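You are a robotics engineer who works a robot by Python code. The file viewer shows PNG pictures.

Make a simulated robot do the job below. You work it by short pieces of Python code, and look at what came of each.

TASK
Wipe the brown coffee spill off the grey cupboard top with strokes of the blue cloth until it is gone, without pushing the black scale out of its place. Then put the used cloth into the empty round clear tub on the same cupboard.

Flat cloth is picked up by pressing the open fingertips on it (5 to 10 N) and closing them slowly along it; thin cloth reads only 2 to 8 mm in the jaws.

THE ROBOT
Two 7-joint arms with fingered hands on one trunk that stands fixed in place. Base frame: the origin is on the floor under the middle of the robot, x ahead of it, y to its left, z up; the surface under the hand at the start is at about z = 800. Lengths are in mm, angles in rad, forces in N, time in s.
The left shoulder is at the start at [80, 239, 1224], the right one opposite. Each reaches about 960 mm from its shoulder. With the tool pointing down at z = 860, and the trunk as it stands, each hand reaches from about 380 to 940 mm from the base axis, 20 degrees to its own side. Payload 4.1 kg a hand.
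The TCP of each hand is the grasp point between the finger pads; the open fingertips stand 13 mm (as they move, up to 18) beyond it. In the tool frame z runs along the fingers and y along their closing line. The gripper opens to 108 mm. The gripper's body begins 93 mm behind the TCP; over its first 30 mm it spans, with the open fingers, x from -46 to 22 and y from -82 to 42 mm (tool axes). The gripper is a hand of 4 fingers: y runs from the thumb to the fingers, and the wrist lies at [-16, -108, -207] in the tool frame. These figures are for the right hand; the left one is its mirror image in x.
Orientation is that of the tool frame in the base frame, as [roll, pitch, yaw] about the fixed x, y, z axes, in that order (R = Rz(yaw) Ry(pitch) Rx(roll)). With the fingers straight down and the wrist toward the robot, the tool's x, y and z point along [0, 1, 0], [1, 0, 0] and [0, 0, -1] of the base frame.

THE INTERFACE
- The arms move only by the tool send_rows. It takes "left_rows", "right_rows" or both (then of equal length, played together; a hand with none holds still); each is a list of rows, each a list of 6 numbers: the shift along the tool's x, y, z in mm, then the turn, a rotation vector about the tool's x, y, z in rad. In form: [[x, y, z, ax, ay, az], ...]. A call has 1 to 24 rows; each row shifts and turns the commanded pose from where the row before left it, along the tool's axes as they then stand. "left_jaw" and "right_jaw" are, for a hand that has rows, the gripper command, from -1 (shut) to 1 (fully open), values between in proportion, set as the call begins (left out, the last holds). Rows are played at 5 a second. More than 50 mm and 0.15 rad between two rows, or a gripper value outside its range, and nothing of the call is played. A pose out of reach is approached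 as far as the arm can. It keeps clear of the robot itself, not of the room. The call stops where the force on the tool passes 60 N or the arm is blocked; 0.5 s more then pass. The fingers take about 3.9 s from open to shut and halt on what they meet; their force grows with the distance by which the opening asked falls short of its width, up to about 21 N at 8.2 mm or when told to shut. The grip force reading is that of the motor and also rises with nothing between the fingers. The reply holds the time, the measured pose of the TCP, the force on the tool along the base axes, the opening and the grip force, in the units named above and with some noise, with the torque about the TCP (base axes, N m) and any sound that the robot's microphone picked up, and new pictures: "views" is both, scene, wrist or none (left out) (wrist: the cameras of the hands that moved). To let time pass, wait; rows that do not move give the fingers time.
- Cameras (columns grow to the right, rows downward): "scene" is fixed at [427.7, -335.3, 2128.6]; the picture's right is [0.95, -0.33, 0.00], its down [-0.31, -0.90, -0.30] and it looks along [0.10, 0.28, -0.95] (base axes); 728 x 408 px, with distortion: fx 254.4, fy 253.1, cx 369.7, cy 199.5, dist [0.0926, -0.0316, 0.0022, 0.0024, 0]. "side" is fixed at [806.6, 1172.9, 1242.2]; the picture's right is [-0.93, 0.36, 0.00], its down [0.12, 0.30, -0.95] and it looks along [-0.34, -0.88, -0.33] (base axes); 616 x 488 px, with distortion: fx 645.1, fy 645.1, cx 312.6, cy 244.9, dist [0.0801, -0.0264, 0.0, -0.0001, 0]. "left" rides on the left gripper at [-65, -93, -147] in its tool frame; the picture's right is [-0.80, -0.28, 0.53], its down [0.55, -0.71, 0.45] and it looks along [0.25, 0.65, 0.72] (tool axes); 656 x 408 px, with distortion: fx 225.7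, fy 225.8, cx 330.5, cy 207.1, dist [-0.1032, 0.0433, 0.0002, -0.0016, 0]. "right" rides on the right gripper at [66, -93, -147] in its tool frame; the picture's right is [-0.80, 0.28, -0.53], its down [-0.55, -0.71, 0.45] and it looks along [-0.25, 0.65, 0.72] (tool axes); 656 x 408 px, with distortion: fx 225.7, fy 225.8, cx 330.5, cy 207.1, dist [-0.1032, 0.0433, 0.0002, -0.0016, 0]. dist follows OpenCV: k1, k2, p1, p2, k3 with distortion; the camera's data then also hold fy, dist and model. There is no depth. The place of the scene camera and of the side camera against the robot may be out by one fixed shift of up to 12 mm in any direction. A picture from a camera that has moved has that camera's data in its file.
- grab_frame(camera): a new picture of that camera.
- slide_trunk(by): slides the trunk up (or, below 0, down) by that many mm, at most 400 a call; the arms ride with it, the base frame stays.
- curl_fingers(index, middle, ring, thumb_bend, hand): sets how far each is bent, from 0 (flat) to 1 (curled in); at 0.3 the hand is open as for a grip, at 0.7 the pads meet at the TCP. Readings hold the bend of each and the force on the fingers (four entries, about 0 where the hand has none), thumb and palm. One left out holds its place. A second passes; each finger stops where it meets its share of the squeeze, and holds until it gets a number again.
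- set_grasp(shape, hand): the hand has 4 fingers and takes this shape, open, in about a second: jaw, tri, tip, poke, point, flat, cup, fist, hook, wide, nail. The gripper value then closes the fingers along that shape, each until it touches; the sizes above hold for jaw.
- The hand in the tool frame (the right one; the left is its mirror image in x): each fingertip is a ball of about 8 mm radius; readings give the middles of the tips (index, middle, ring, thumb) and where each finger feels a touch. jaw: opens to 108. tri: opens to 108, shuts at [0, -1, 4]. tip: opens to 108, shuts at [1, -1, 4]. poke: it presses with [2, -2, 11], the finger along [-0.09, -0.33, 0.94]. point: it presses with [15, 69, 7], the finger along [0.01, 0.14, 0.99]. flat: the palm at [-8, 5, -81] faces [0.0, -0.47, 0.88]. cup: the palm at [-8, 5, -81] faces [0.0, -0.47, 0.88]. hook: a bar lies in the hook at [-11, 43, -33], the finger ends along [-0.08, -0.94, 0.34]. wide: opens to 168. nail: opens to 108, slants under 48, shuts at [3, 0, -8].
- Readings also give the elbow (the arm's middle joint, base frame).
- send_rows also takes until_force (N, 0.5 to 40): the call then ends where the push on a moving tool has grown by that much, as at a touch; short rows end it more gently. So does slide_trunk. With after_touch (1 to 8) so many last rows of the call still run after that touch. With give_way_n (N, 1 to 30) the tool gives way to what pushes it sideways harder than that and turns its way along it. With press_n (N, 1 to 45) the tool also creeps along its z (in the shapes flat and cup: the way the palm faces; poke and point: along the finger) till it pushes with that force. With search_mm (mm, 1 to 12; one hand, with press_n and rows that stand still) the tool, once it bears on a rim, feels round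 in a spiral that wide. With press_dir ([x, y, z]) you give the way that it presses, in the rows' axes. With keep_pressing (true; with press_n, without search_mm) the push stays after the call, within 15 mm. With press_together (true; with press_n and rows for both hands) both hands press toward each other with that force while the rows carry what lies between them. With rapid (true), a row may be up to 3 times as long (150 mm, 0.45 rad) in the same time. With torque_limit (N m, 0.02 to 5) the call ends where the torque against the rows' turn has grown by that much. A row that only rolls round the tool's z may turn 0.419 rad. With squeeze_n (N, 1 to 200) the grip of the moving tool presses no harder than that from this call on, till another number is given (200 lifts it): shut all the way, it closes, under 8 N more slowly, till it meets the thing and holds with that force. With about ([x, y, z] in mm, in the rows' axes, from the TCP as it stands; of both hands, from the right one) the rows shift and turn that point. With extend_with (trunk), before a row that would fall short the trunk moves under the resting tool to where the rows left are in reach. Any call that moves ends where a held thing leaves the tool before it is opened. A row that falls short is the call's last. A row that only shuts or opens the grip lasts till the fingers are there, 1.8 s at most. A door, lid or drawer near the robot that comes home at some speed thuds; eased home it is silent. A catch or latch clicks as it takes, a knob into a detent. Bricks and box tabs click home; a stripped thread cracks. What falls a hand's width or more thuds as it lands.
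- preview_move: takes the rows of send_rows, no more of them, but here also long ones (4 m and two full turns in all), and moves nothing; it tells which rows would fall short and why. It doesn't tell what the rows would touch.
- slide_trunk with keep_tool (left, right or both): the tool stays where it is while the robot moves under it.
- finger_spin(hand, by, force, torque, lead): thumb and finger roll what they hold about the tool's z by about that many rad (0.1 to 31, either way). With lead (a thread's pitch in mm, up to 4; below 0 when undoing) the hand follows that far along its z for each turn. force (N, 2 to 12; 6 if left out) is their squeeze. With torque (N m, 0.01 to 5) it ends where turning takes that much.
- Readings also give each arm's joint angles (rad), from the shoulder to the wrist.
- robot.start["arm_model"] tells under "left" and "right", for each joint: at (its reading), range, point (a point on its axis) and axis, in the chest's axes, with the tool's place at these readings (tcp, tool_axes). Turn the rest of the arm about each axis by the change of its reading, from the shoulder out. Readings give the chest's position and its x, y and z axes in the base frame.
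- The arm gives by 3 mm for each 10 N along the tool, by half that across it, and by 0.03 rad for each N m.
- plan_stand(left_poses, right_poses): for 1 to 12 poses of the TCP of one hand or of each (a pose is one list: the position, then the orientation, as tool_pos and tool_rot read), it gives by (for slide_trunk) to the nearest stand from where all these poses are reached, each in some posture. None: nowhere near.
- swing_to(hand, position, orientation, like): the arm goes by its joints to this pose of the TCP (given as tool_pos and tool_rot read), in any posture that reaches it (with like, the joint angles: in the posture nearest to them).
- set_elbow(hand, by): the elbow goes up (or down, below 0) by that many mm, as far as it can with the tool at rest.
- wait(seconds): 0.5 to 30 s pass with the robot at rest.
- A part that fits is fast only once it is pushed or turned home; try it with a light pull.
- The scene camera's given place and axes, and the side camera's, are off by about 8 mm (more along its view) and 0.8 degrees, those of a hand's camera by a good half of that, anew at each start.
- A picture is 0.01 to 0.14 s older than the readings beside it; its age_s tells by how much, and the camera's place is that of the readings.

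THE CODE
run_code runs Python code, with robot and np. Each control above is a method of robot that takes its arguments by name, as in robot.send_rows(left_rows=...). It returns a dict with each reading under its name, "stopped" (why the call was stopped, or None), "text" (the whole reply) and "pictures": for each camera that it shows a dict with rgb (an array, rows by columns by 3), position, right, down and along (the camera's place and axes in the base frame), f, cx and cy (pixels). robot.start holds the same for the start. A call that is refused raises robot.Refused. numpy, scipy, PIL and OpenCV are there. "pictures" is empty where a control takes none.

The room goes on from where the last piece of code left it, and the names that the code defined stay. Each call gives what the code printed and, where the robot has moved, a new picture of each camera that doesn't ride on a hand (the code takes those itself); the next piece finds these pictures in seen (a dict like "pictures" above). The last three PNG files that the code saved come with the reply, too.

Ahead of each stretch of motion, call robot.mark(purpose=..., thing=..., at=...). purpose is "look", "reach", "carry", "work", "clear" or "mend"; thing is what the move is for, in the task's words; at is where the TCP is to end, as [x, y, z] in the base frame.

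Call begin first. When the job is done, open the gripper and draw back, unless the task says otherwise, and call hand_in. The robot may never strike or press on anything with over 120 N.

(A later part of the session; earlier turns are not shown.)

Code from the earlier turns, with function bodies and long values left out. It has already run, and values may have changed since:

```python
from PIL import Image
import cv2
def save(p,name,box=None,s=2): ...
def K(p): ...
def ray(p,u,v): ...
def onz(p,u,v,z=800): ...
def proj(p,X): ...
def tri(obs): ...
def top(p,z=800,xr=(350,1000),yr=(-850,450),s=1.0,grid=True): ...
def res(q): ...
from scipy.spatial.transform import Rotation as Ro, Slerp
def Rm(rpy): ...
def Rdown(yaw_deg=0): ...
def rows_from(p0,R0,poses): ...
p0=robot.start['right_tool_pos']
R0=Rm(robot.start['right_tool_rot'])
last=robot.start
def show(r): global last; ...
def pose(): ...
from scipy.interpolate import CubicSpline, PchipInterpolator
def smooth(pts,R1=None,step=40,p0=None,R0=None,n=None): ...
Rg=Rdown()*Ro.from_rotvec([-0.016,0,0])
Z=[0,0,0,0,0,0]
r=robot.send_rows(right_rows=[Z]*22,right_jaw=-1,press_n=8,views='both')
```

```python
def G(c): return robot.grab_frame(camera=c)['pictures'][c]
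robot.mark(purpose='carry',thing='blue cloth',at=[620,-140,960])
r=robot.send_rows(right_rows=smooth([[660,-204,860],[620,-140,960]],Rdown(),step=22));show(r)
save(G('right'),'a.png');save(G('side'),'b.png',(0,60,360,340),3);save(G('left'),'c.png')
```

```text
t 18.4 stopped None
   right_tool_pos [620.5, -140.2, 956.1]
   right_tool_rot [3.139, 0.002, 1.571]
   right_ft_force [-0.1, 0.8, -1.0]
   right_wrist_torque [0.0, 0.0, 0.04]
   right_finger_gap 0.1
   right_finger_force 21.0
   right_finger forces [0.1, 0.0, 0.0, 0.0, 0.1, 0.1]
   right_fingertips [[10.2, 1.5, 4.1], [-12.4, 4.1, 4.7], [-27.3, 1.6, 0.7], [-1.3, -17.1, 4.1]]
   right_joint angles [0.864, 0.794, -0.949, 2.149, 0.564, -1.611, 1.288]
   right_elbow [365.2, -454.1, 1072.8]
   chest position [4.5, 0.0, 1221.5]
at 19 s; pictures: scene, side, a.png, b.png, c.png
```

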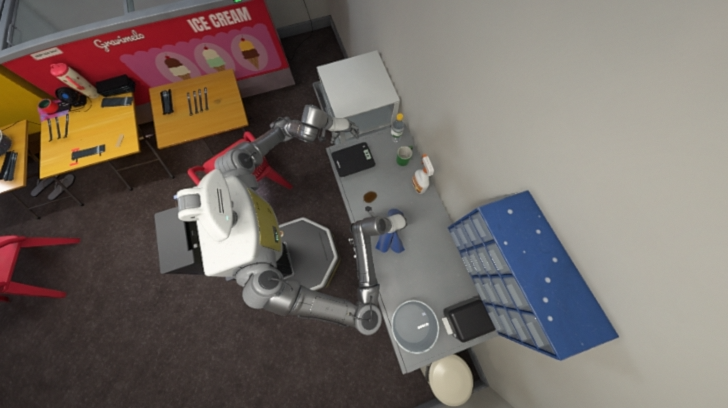

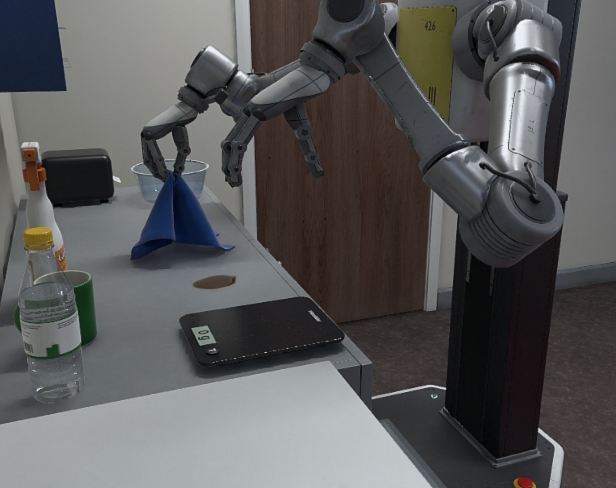

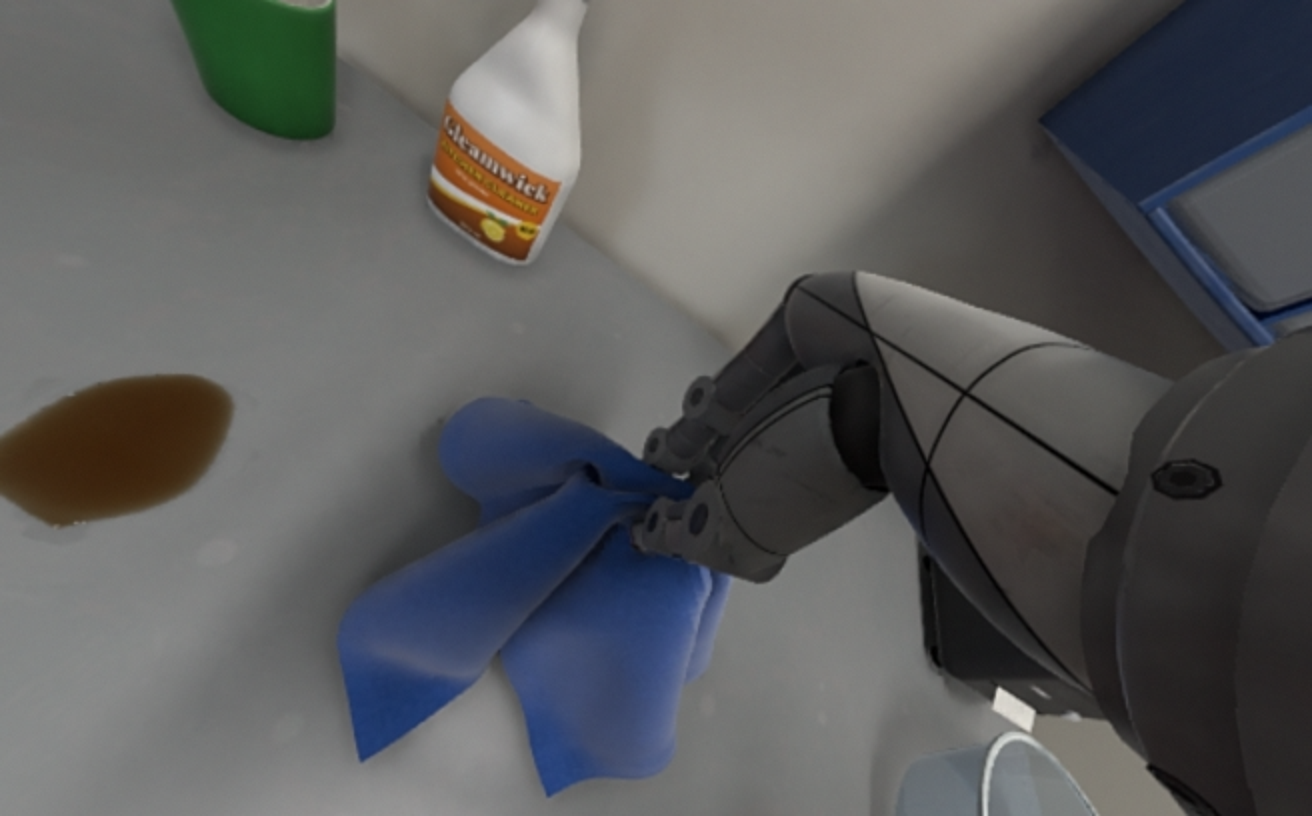

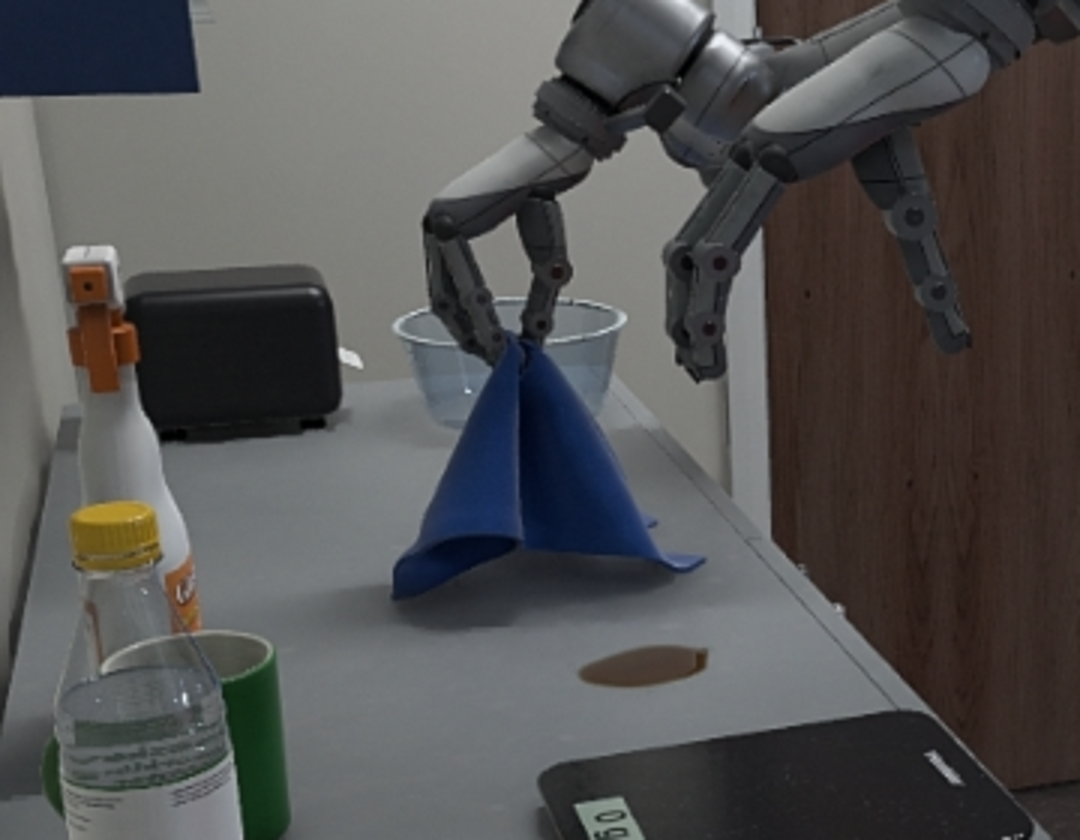

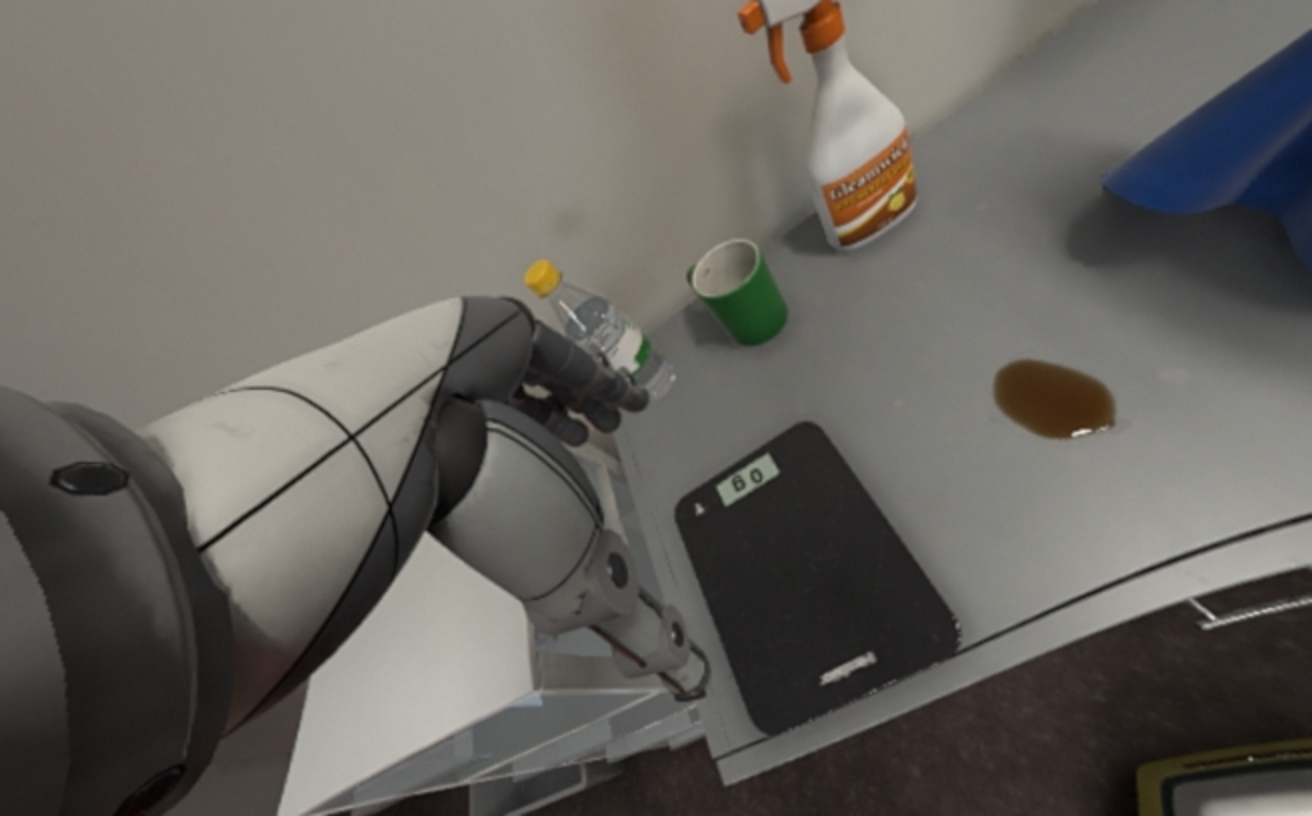

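```python
robot.mark(purpose='carry',thing='blue cloth',at=[590,20,816])
r=robot.send_rows(right_rows=smooth([[603,-60,915],[590,20,838]],Rdown(),step=22));show(r)
r=robot.send_rows(right_rows=[[0,0,3,0,0,0]]*10,until_force=4);show(r)
save(G('right'),'a.png');save(G('side'),'b.png',(0,100,400,380),3);save(G('left'),'c.png')
```

```text
t 22.0 stopped None
   right_tool_pos [590.0, 20.5, 840.0]
   right_tool_rot [3.138, -0.001, 1.573]
   right_ft_force [0.3, -0.9, 0.2]
   right_wrist_torque [0.01, 0.01, 0.05]
   right_finger_gap 0.1
   right_finger_force 21.0
   right_finger forces [0.1, 0.0, 0.1, 0.1, 0.0, 0.1]
   right_fingertips [[10.2, 1.5, 4.1], [-12.4, 4.1, 4.7], [-27.3, 1.6, 0.7], [0.1, -16.8, 3.8]]
   right_joint angles [0.852, 0.403, -1.225, 1.876, 0.278, -1.604, 1.471]
   right_elbow [384.2, -317.9, 996.5]
   chest position [3.6, 1.9, 1220.7]
t 23.8 stopped stopped in row 6 (right hand): the force on the tool changed by as much as was asked; the commanded pose now lies on the row's line, as far along as the tool got
   right_tool_pos [589.8, 21.6, 828.4]
   right_tool_rot [3.14, -0.001, 1.573]
   right_ft_force [0.7, 0.3, 3.1]
   right_wrist_torque [-0.04, 0.03, 0.05]
   right_finger_gap 0.1
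   right_finger_force 20.6
   right_finger forces [0.0, 0.1, 0.1, 0.0, 0.0, 0.0]
   right_fingertips [[10.2, 1.5, 4.1], [-13.2, 2.7, 5.2], [-26.1, 0.5, -0.7], [0.1, -16.8, 3.8]]
   right_joint angles [0.838, 0.396, -1.232, 1.855, 0.262, -1.585, 1.47]
   right_elbow [379.6, -315.9, 992.8]
   chest position [3.3, 1.9, 1220.7]
at 24 s; pictures: scene, side, a.png, b.png, c.png
```

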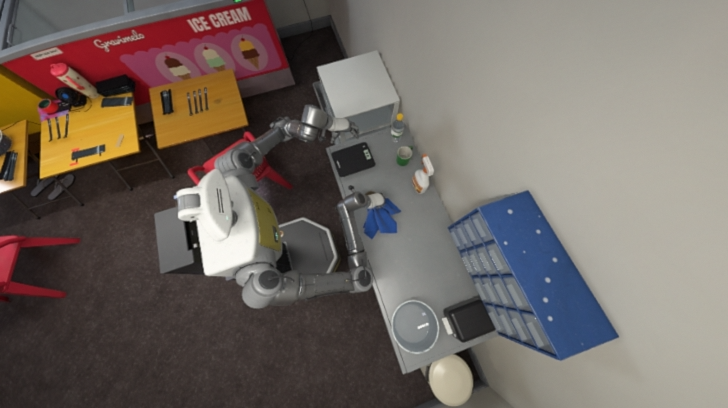

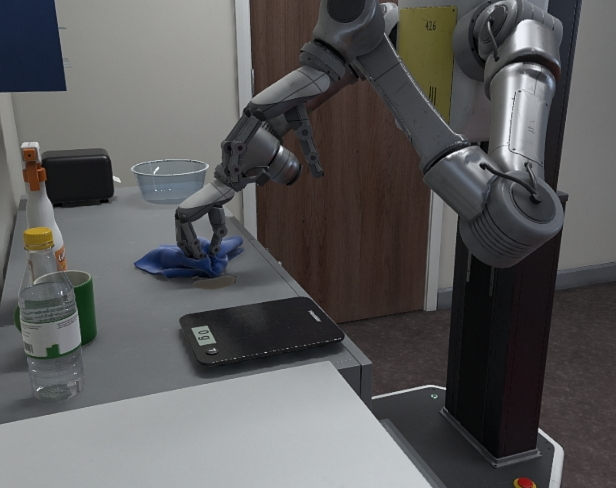

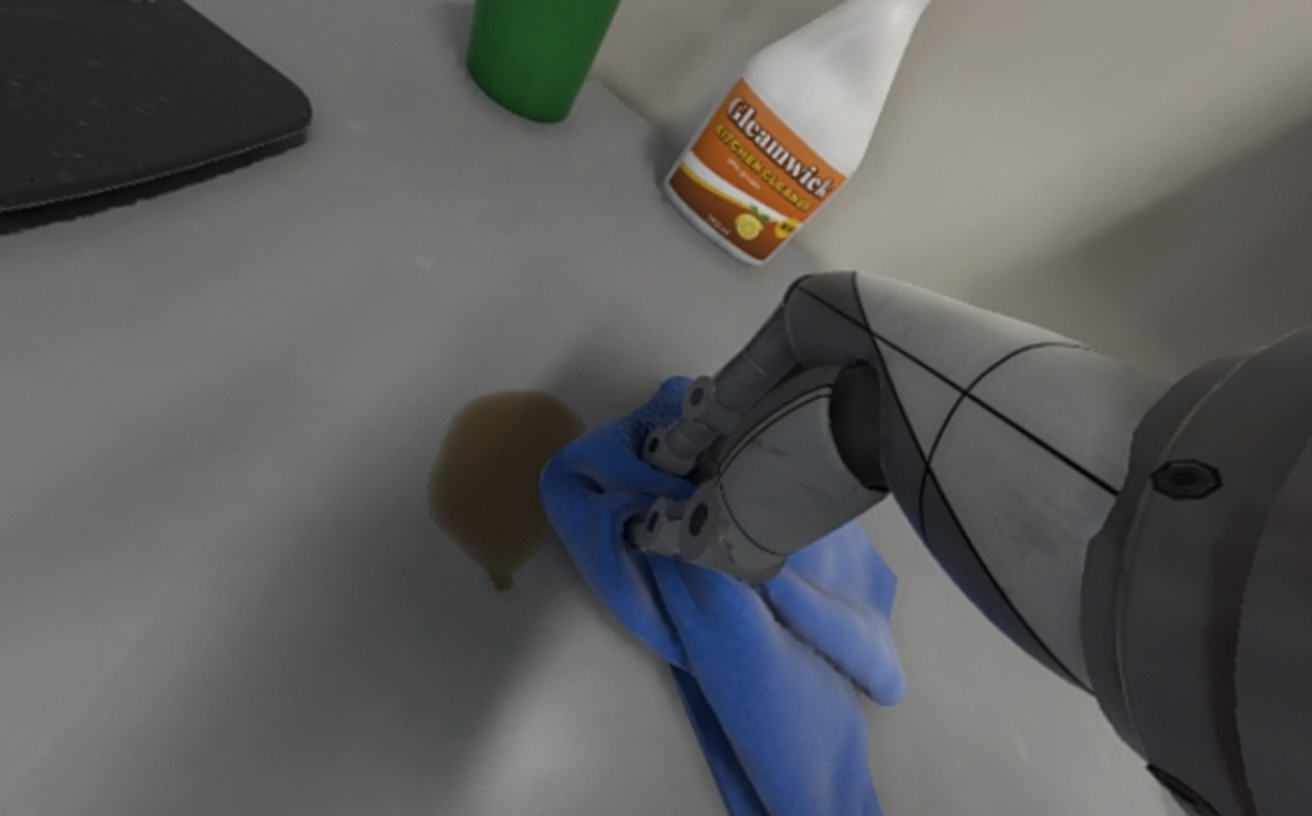

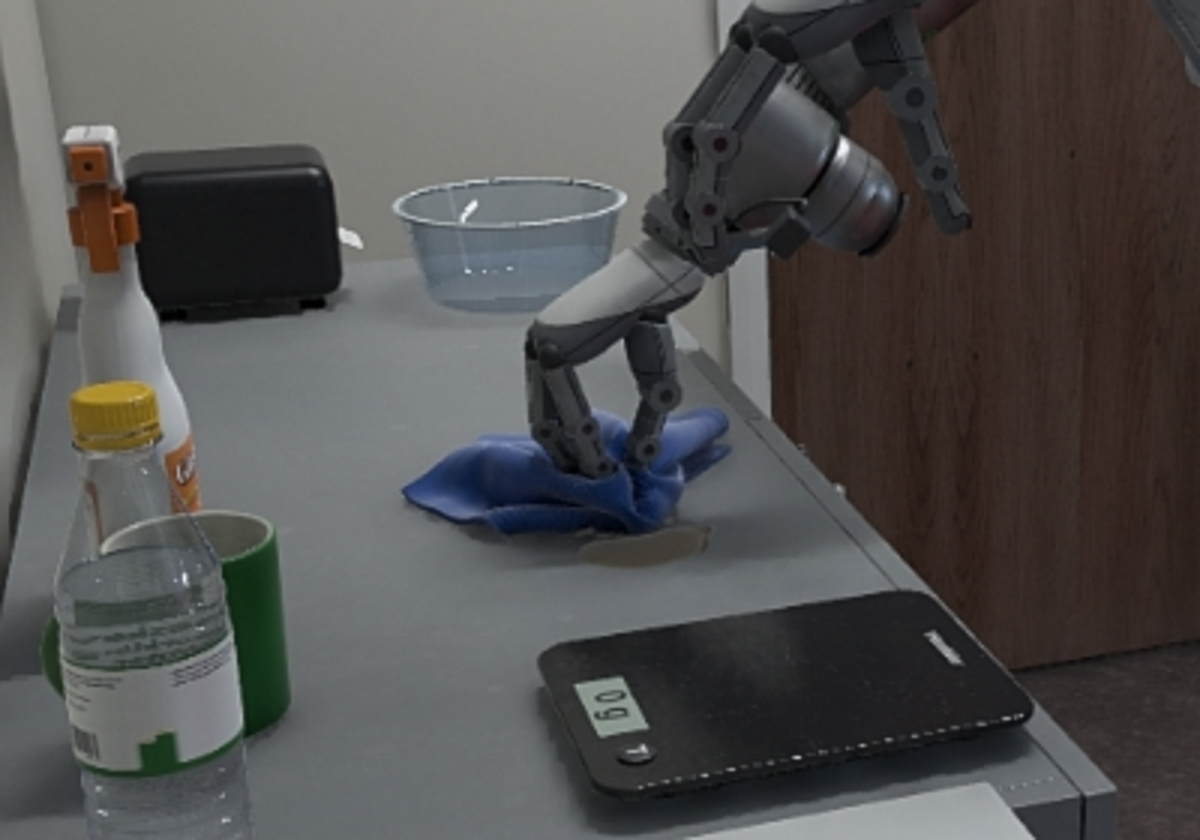

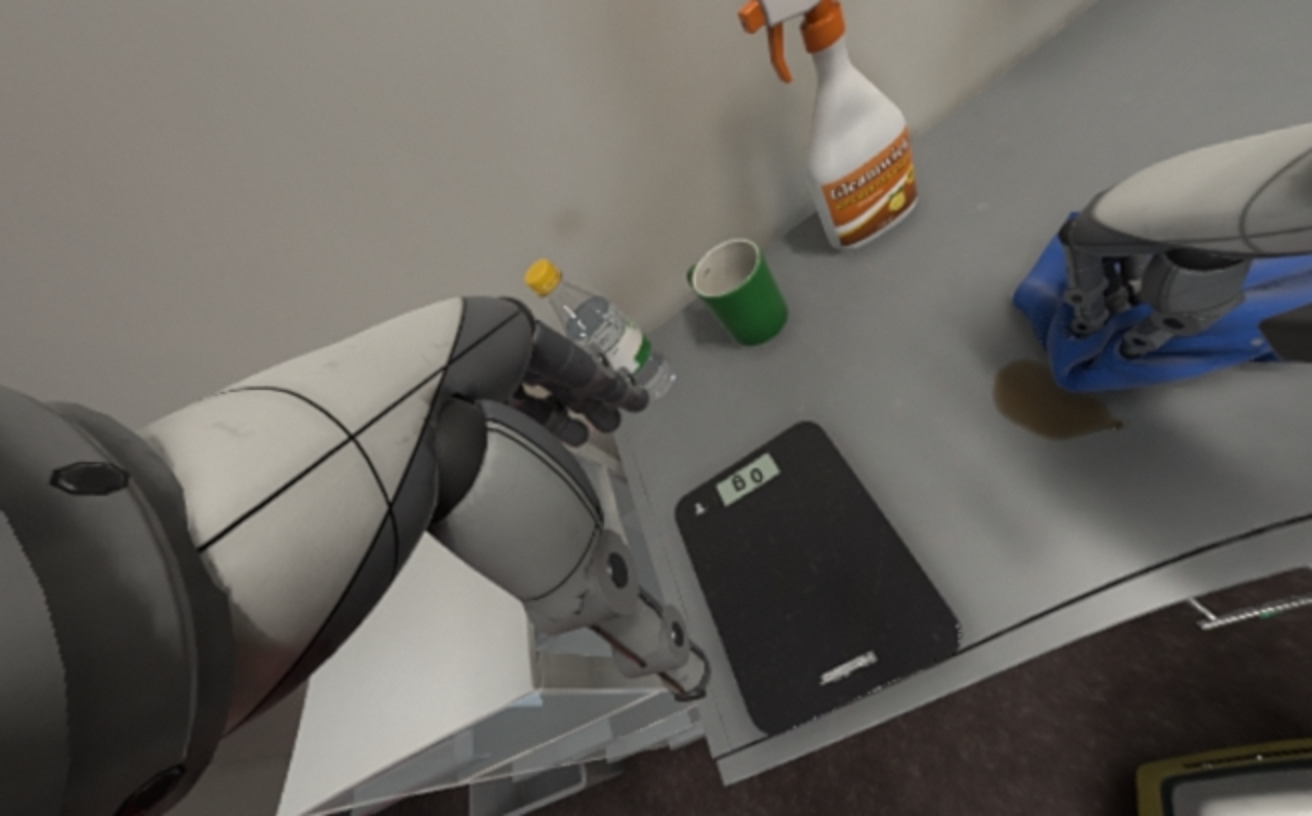

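```python
def wipe(pts,step=13,F=6):
    p,R=pose()
    W=np.vstack([p[:2]]+[np.array(q,float) for q in pts])
    d=np.r_[0,np.cumsum(np.linalg.norm(np.diff(W,axis=0),axis=1))]
    n=int(np.ceil(d[-1]/step))
    C=PchipInterpolator(d,W)(np.linspace(0,d[-1],n+1))
    dd=np.diff(C,axis=0)
    rows=[[float(b),float(a),0,0,0,0] for a,b in dd]   # tool x = base y, tool y = base x
    for i in range(0,n,24):
        r=robot.send_rows(right_rows=rows[i:i+24],press_n=F);show(r)
        if r['stopped']: break
    return r
robot.mark(purpose='work',thing='brown coffee spill',at=[570,-10,826])
r=wipe([[600,80],[602,125],[586,140],[570,125],[570,-10]],step=13)
save(G('right'),'a.png');save(G('side'),'b.png',(0,100,400,380),3);save(G('left'),'c.png')
```

```text
t 28.7 stopped None
   right_tool_pos [570.2, -10.0, 827.4]
   right_tool_rot [3.137, -0.007, 1.575]
   right_ft_force [1.0, 2.8, 7.4]
   right_wrist_torque [-0.03, -0.01, 0.01]
   right_finger_gap 0.1
   right_finger_force 21.6
   right_finger forces [0.0, 0.1, 0.1, 0.1, 0.0, 0.1]
   right_fingertips [[10.2, 1.5, 4.1], [-13.2, 2.7, 5.2], [-26.1, 0.5, -0.7], [0.1, -16.8, 3.8]]
   right_joint angles [0.738, 0.443, -1.18, 1.951, 0.201, -1.613, 1.414]
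   right_elbow [351.1, -342.9, 973.8]
   chest position [3.4, 1.9, 1222.6]
at 29 s; pictures: scene, side, a.png, b.png, c.png
```

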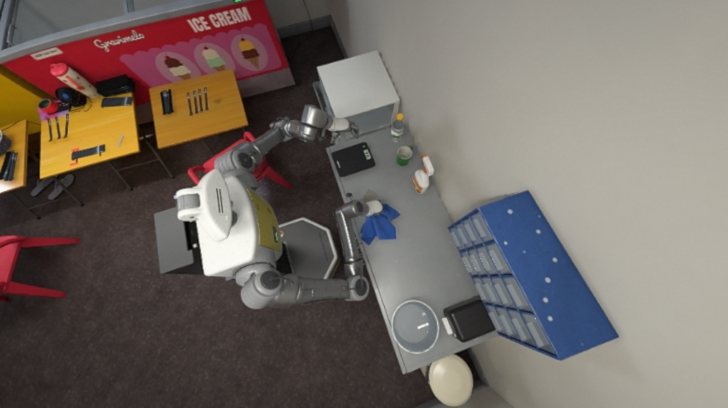

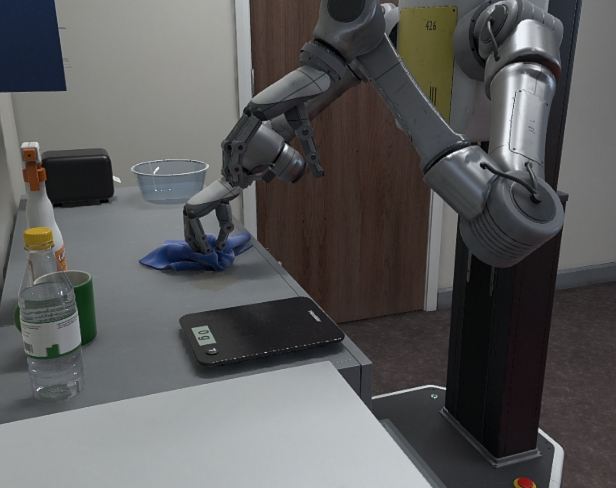

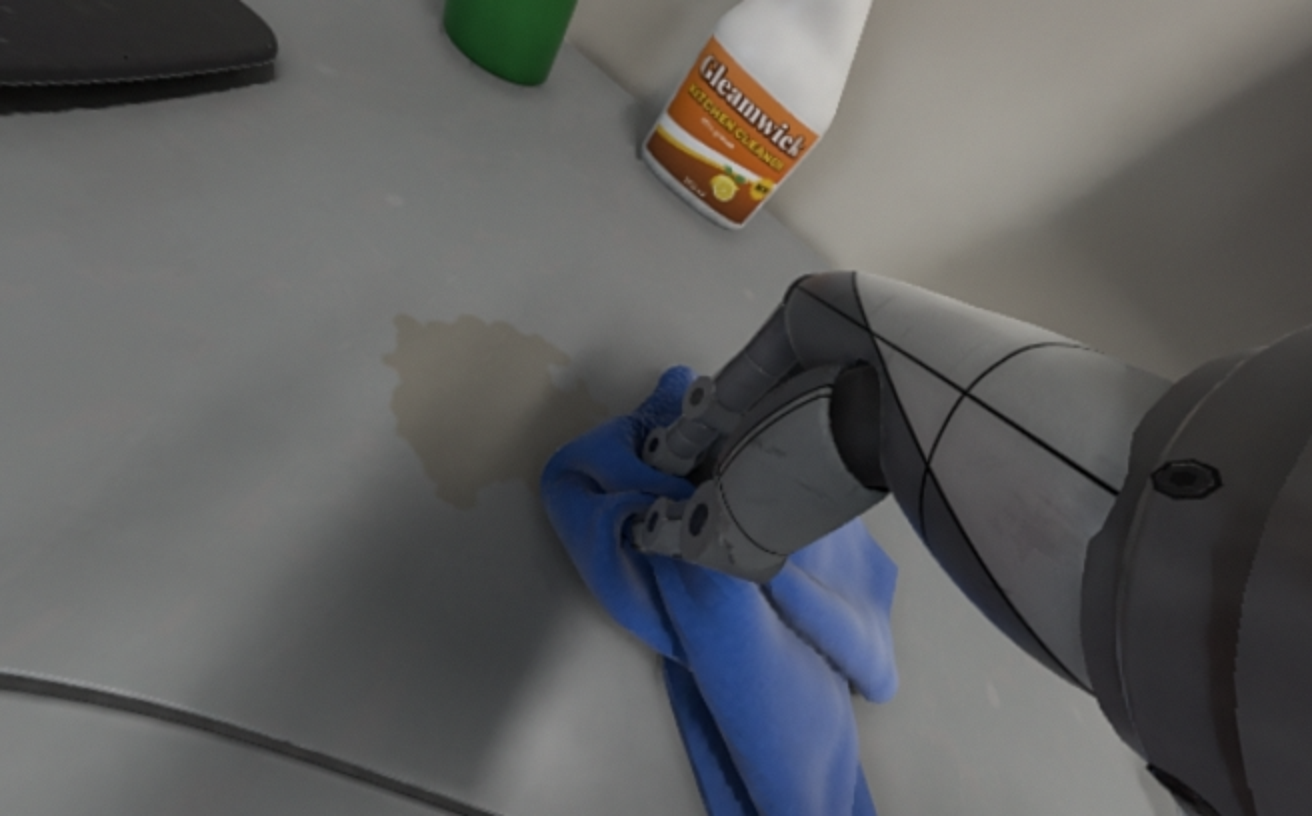

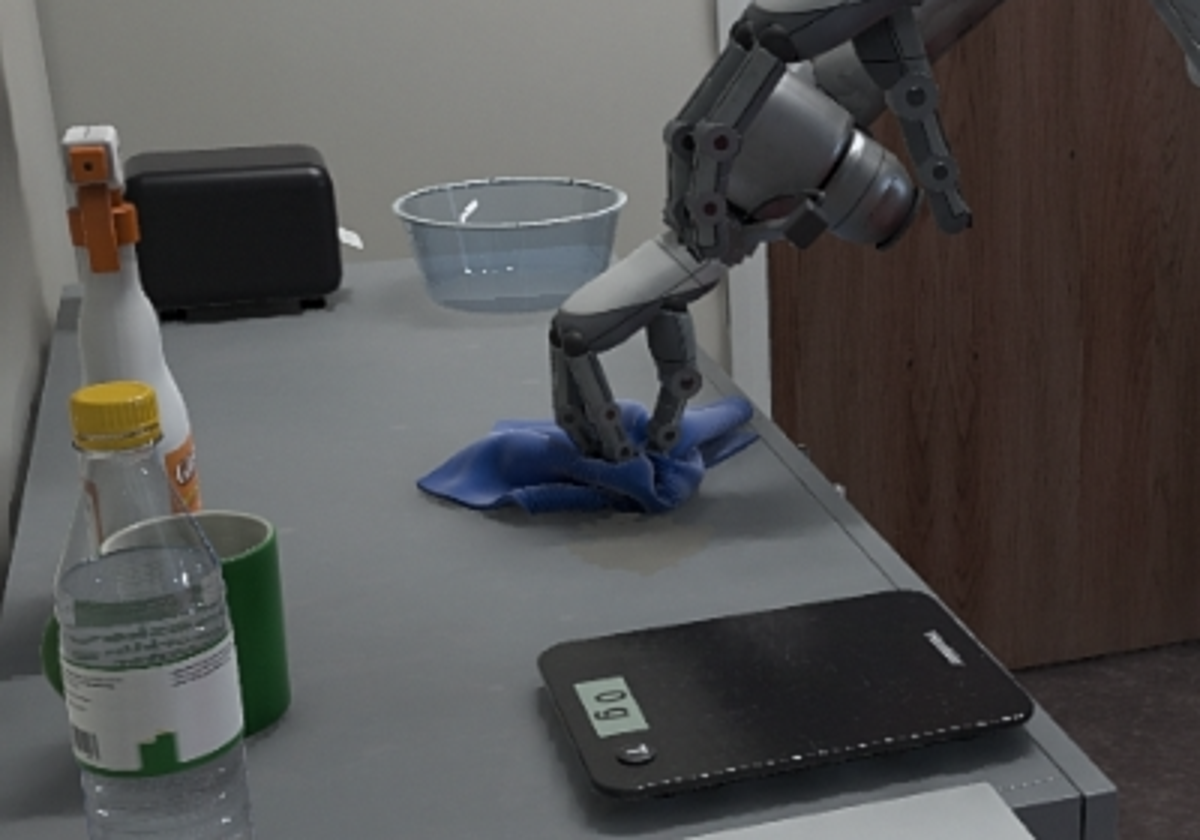

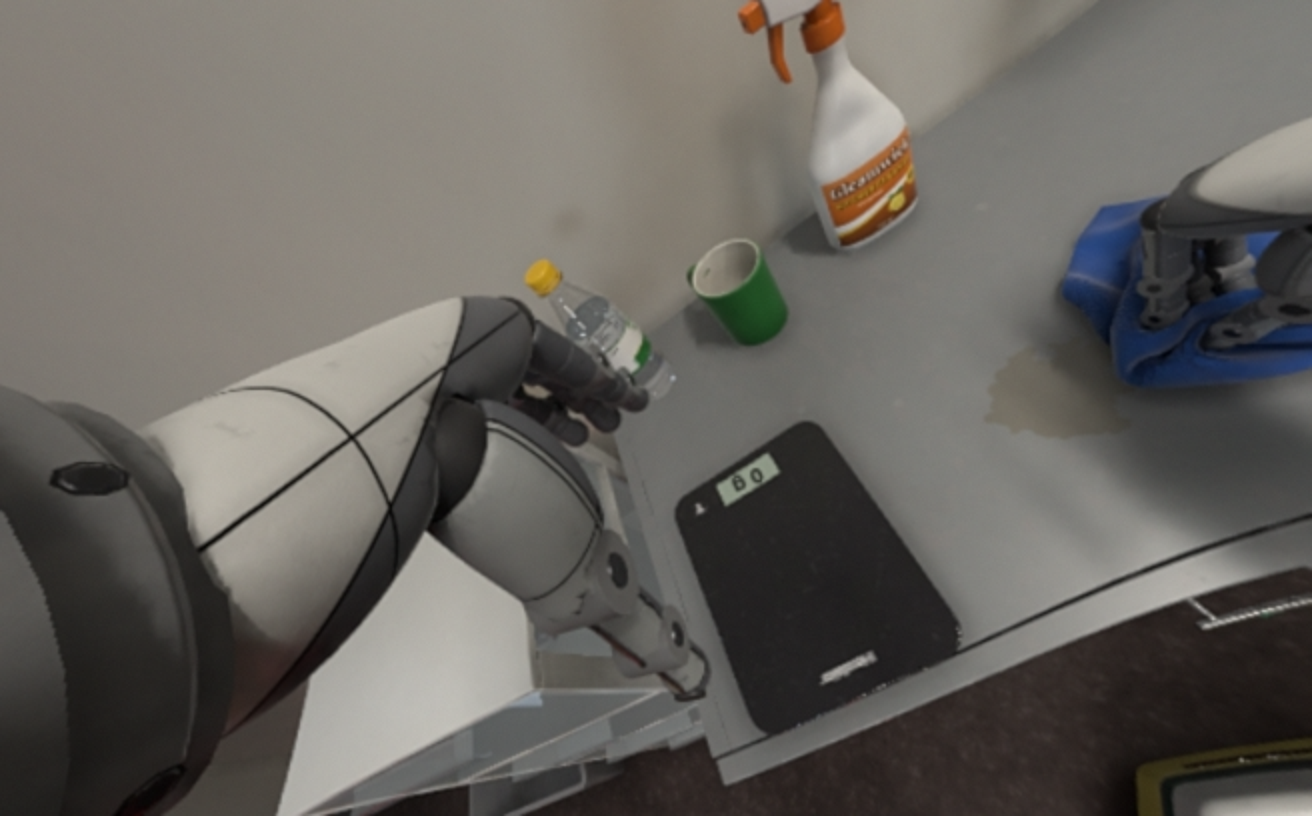

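```python
robot.mark(purpose='work',thing='brown coffee spill',at=[595,-25,826])
r=wipe([[565,60],[565,140],[588,158],[612,140],[612,10],[596,-5],[578,10],[578,140],[587,155],[596,140],[595,-25]],step=15,F=8)
def look():
    global PR,PL
    PR=G('right');PL=G('left')
    save(PR,'a.png');save(PL,'c.png')
    ims=[]
    for p in (PR,PL):
        t=top(p,xr=(450,750),yr=(-100,250),s=2,grid=False).astype(float)
        ch=cv2.GaussianBlur((t[...,0]-t[...,2])/(t.sum(-1)/3+1),(0,0),2)
        g=np.clip(100+ch*900,0,255).astype(np.uint8)
        ims.append(np.vstack([top(p,xr=(450,750),yr=(-100,250),s=2),np.dstack([g]*3)]))
    Image.fromarray(np.hstack(ims)).save('b.png')
look()
```

```text
t 34.0 stopped None
   right_tool_pos [600.9, -3.8, 825.6]
   right_tool_rot [3.134, -0.004, 1.576]
   right_ft_force [2.3, 1.3, 8.5]
   right_wrist_torque [-0.06, 0.01, 0.05]
   right_finger_gap 0.1
   right_finger_force 21.0
   right_finger forces [0.1, 0.1, 0.0, 0.1, 0.0, 0.1]
   right_fingertips [[10.2, 1.5, 4.1], [-13.2, 2.7, 5.2], [-26.1, 0.5, -0.7], [0.1, -16.8, 3.8]]
   right_joint angles [0.719, 0.38, -1.091, 1.847, 0.18, -1.576, 1.307]
   right_elbow [346.2, -324.4, 963.5]
   chest position [3.3, 1.8, 1222.6]
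t 39.3 stopped None
   right_tool_pos [593.8, -23.8, 824.6]
   right_tool_rot [3.137, -0.005, 1.573]
   right_ft_force [1.0, 3.0, 8.3]
   right_wrist_torque [-0.1, -0.03, -0.02]
   right_finger_gap 0.1
   right_finger_force 21.4
   right_finger forces [0.1, 0.1, 0.0, 0.0, 0.0, 0.0]
   right_fingertips [[10.2, 1.5, 4.1], [-13.2, 2.7, 5.2], [-26.1, 0.5, -0.7], [0.1, -16.8, 3.8]]
   right_joint angles [0.642, 0.38, -1.014, 1.883, 0.14, -1.587, 1.223]
   right_elbow [328.0, -328.7, 940.2]
   chest position [3.2, 1.9, 1222.6]
at 39 s; pictures: scene, side, a.png, c.png, b.png
```

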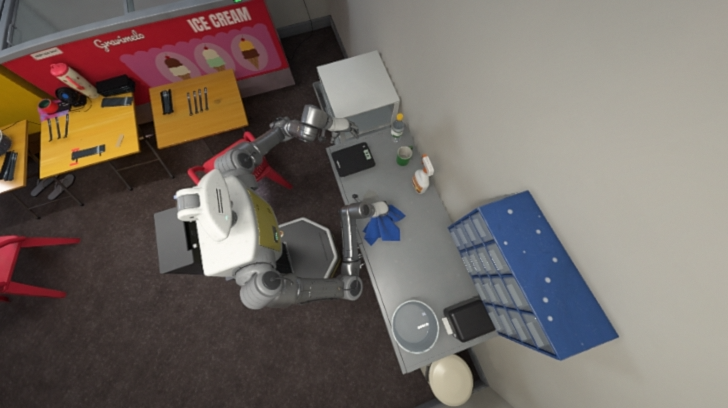

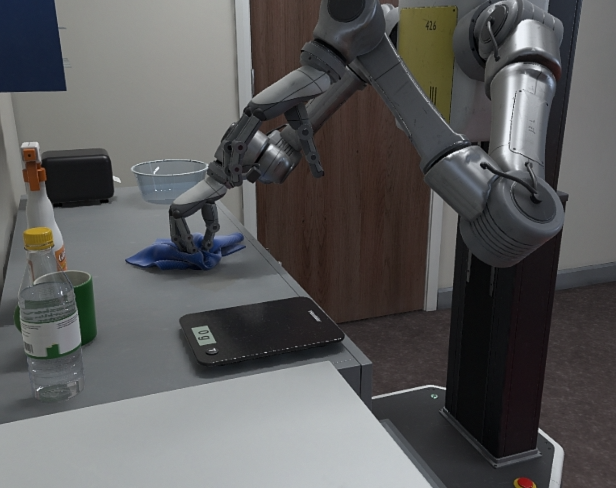

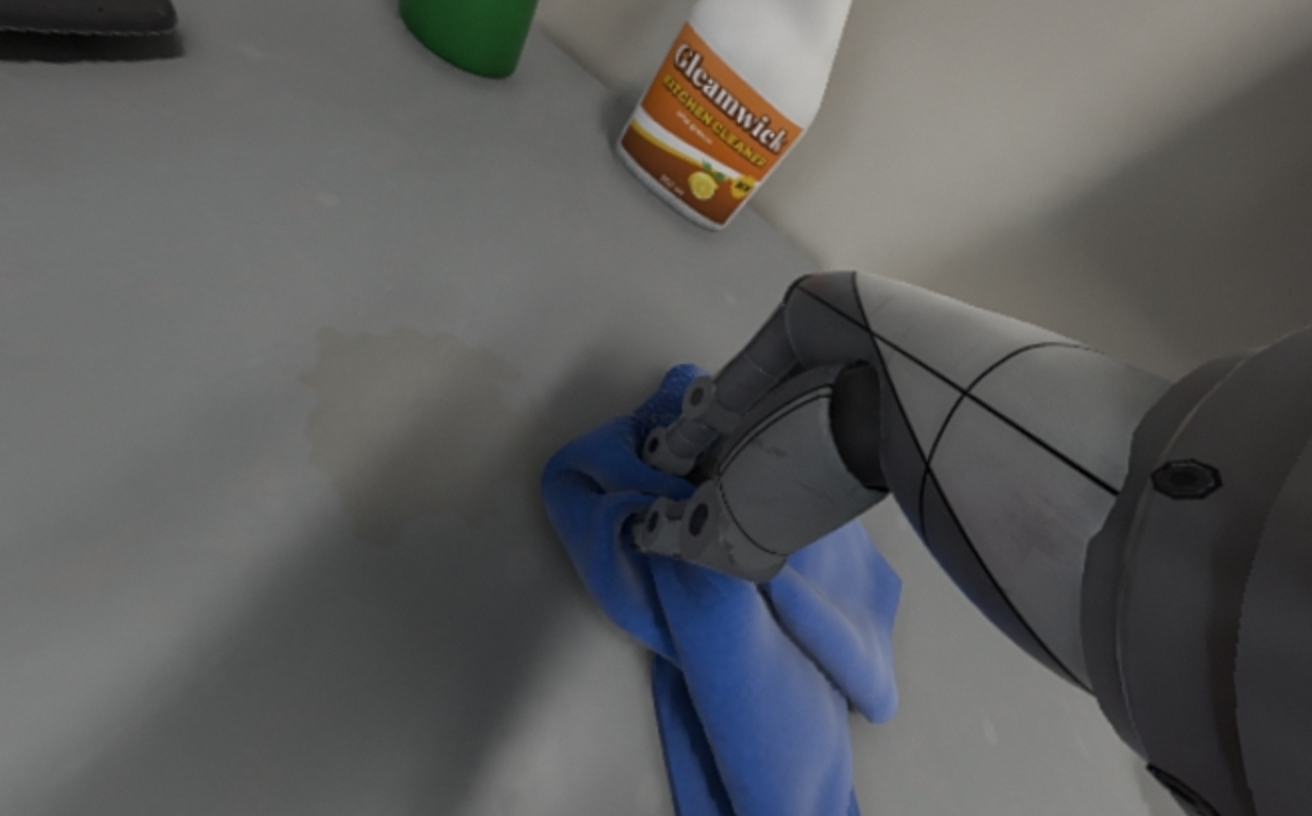

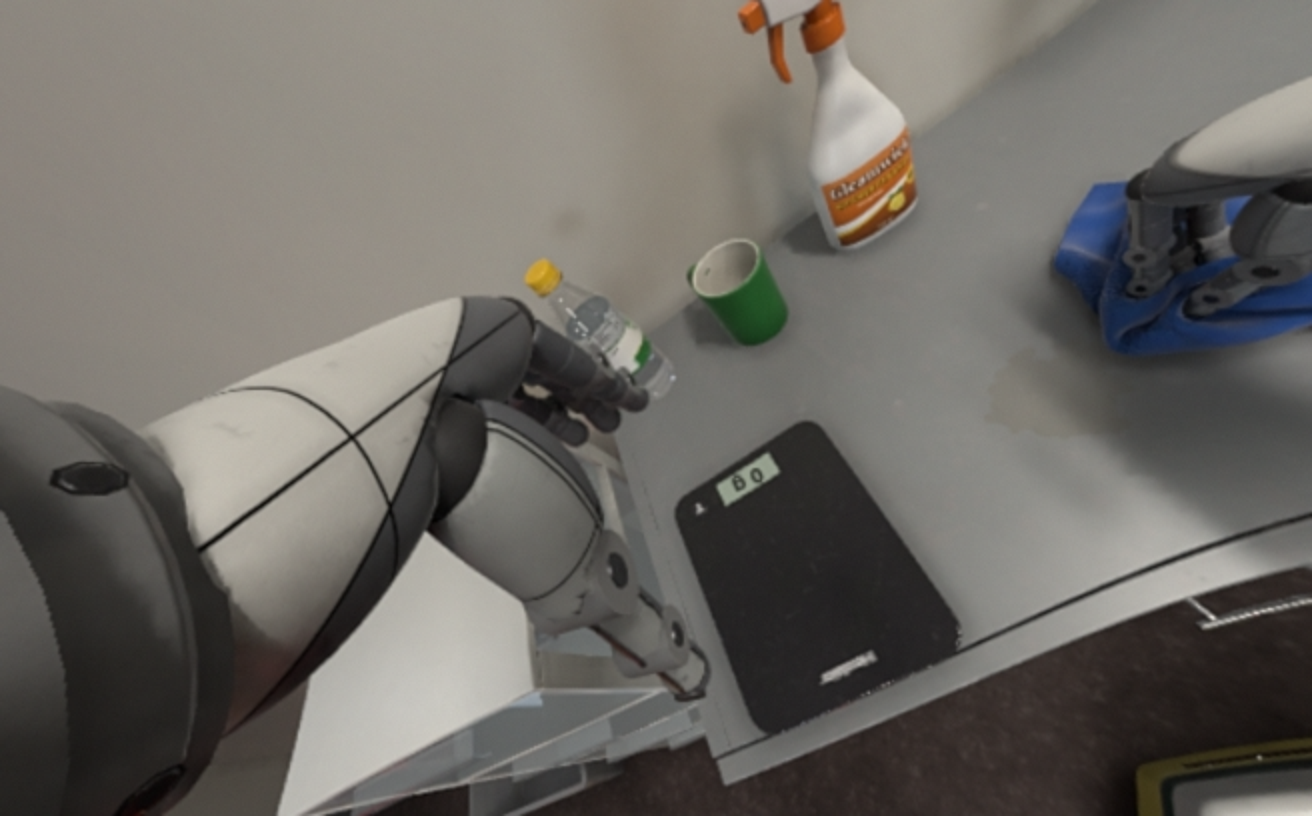

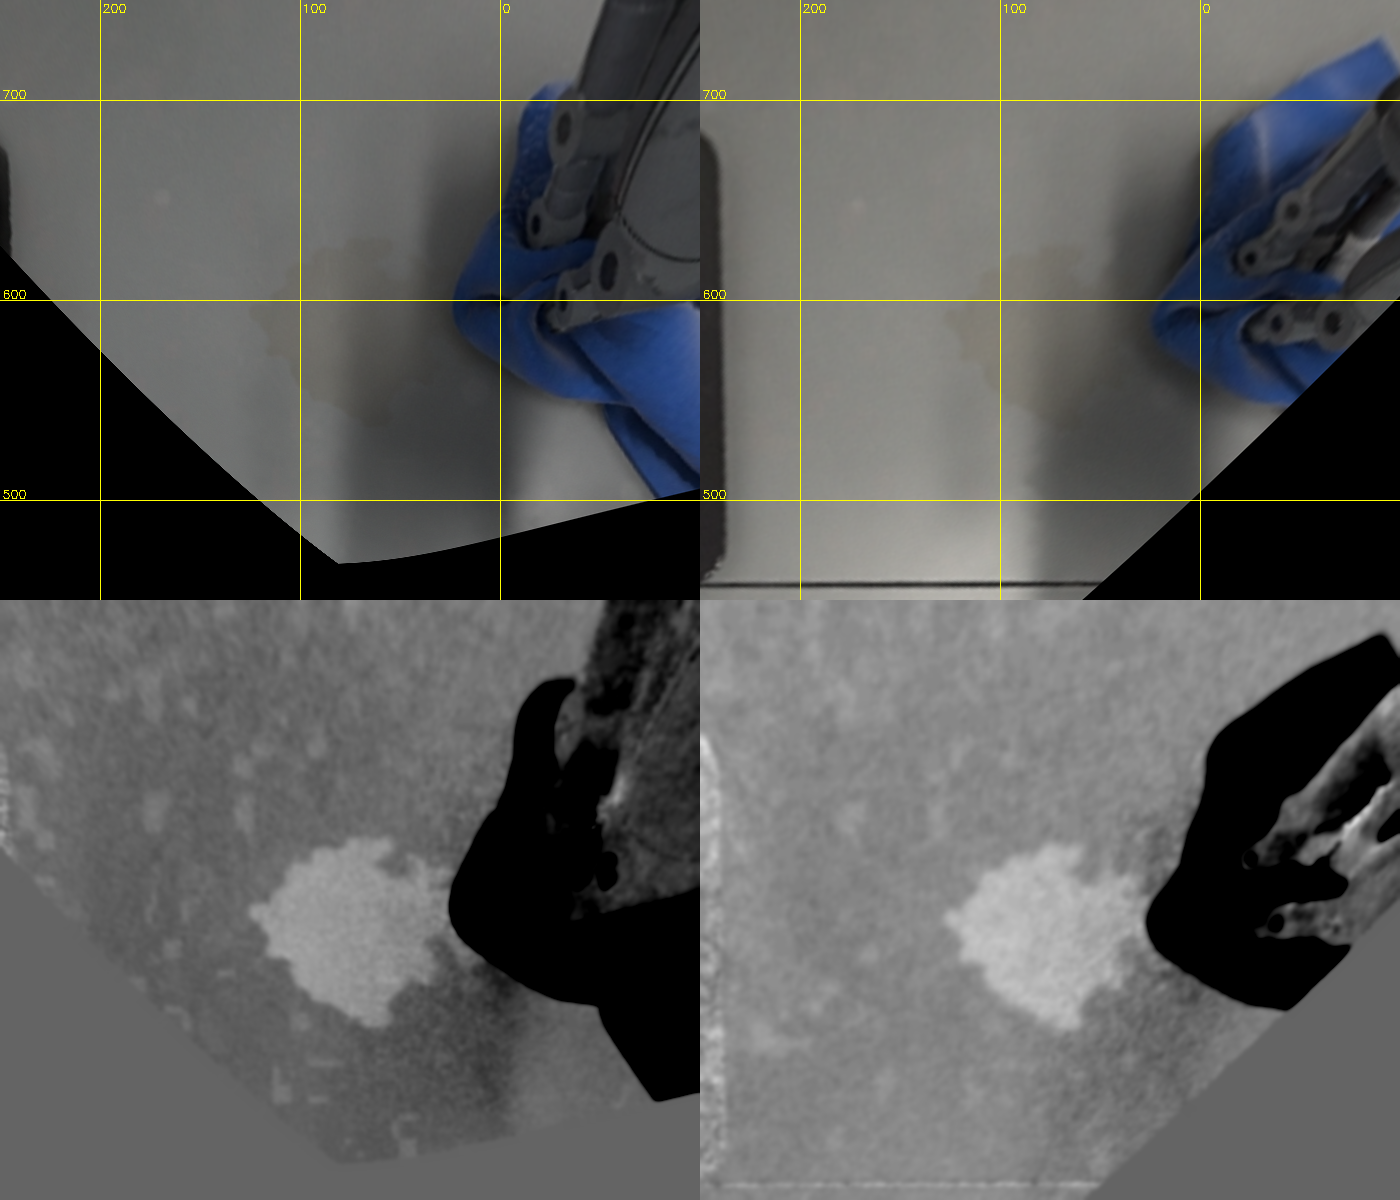

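```python
def film(p):
    t=top(p,xr=(450,750),yr=(-100,250),s=1,grid=False).astype(float)
    ch=(t[...,0]-t[...,2])/(t.sum(-1)/3+1)
    f=lambda x0,x1,y0,y1: ch[750-x1:750-x0,250-y1:250-y0].mean()
    return round(f(565,610,60,100)-0.5*(f(645,680,60,100)+f(560,610,135,170)),4)
print('before',film(PR),film(PL))
robot.mark(purpose='work',thing='brown coffee spill',at=[590,-60,825])
r=wipe([[612,40],[612,125],[598,142],[584,125],[584,15],[572,0],[560,15],[560,125],[576,142],[592,125],[590,-60]],step=16,F=10)
look();print('after',film(PR),film(PL))
```

```text
before 0.0564 0.0503
t 44.6 stopped None
   right_tool_pos [561.7, 50.6, 824.8]
   right_tool_rot [3.139, 0.003, 1.573]
   right_ft_force [-0.6, -3.3, 9.0]
   right_wrist_torque [-0.14, 0.07, 0.0]
   right_finger_gap 0.1
   right_finger_force 20.8
   right_finger forces [0.0, 0.0, 0.1, 0.1, 0.0, 0.0]
   right_fingertips [[10.2, 1.5, 4.1], [-13.2, 2.7, 5.2], [-26.1, 0.5, -0.7], [0.1, -16.8, 3.8]]
   right_joint angles [0.625, 0.18, -1.045, 1.815, 0.016, -1.688, 1.223]
   right_elbow [313.9, -256.7, 920.2]
   chest position [3.0, 1.8, 1222.5]
t 48.9 stopped None
   right_tool_pos [591.6, -60.1, 825.0]
   right_tool_rot [3.137, -0.003, 1.573]
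   right_ft_force [1.8, 3.2, 10.5]
   right_wrist_torque [-0.07, 0.04, 0.0]
   right_finger_gap 0.1
   right_finger_force 21.3
   right_finger forces [0.0, 0.1, 0.1, 0.0, 0.1, 0.0]
   right_fingertips [[10.2, 1.5, 4.1], [-13.2, 2.7, 5.2], [-26.8, -0.3, -0.5], [0.1, -16.8, 3.8]]
   right_joint angles [0.522, 0.365, -0.873, 1.925, 0.08, -1.588, 1.061]
   right_elbow [291.0, -331.7, 918.2]
   chest position [2.9, 2.3, 1220.8]
after 0.0197 0.0155
at 49 s; pictures: scene, side, a.png, c.png, b.png
```

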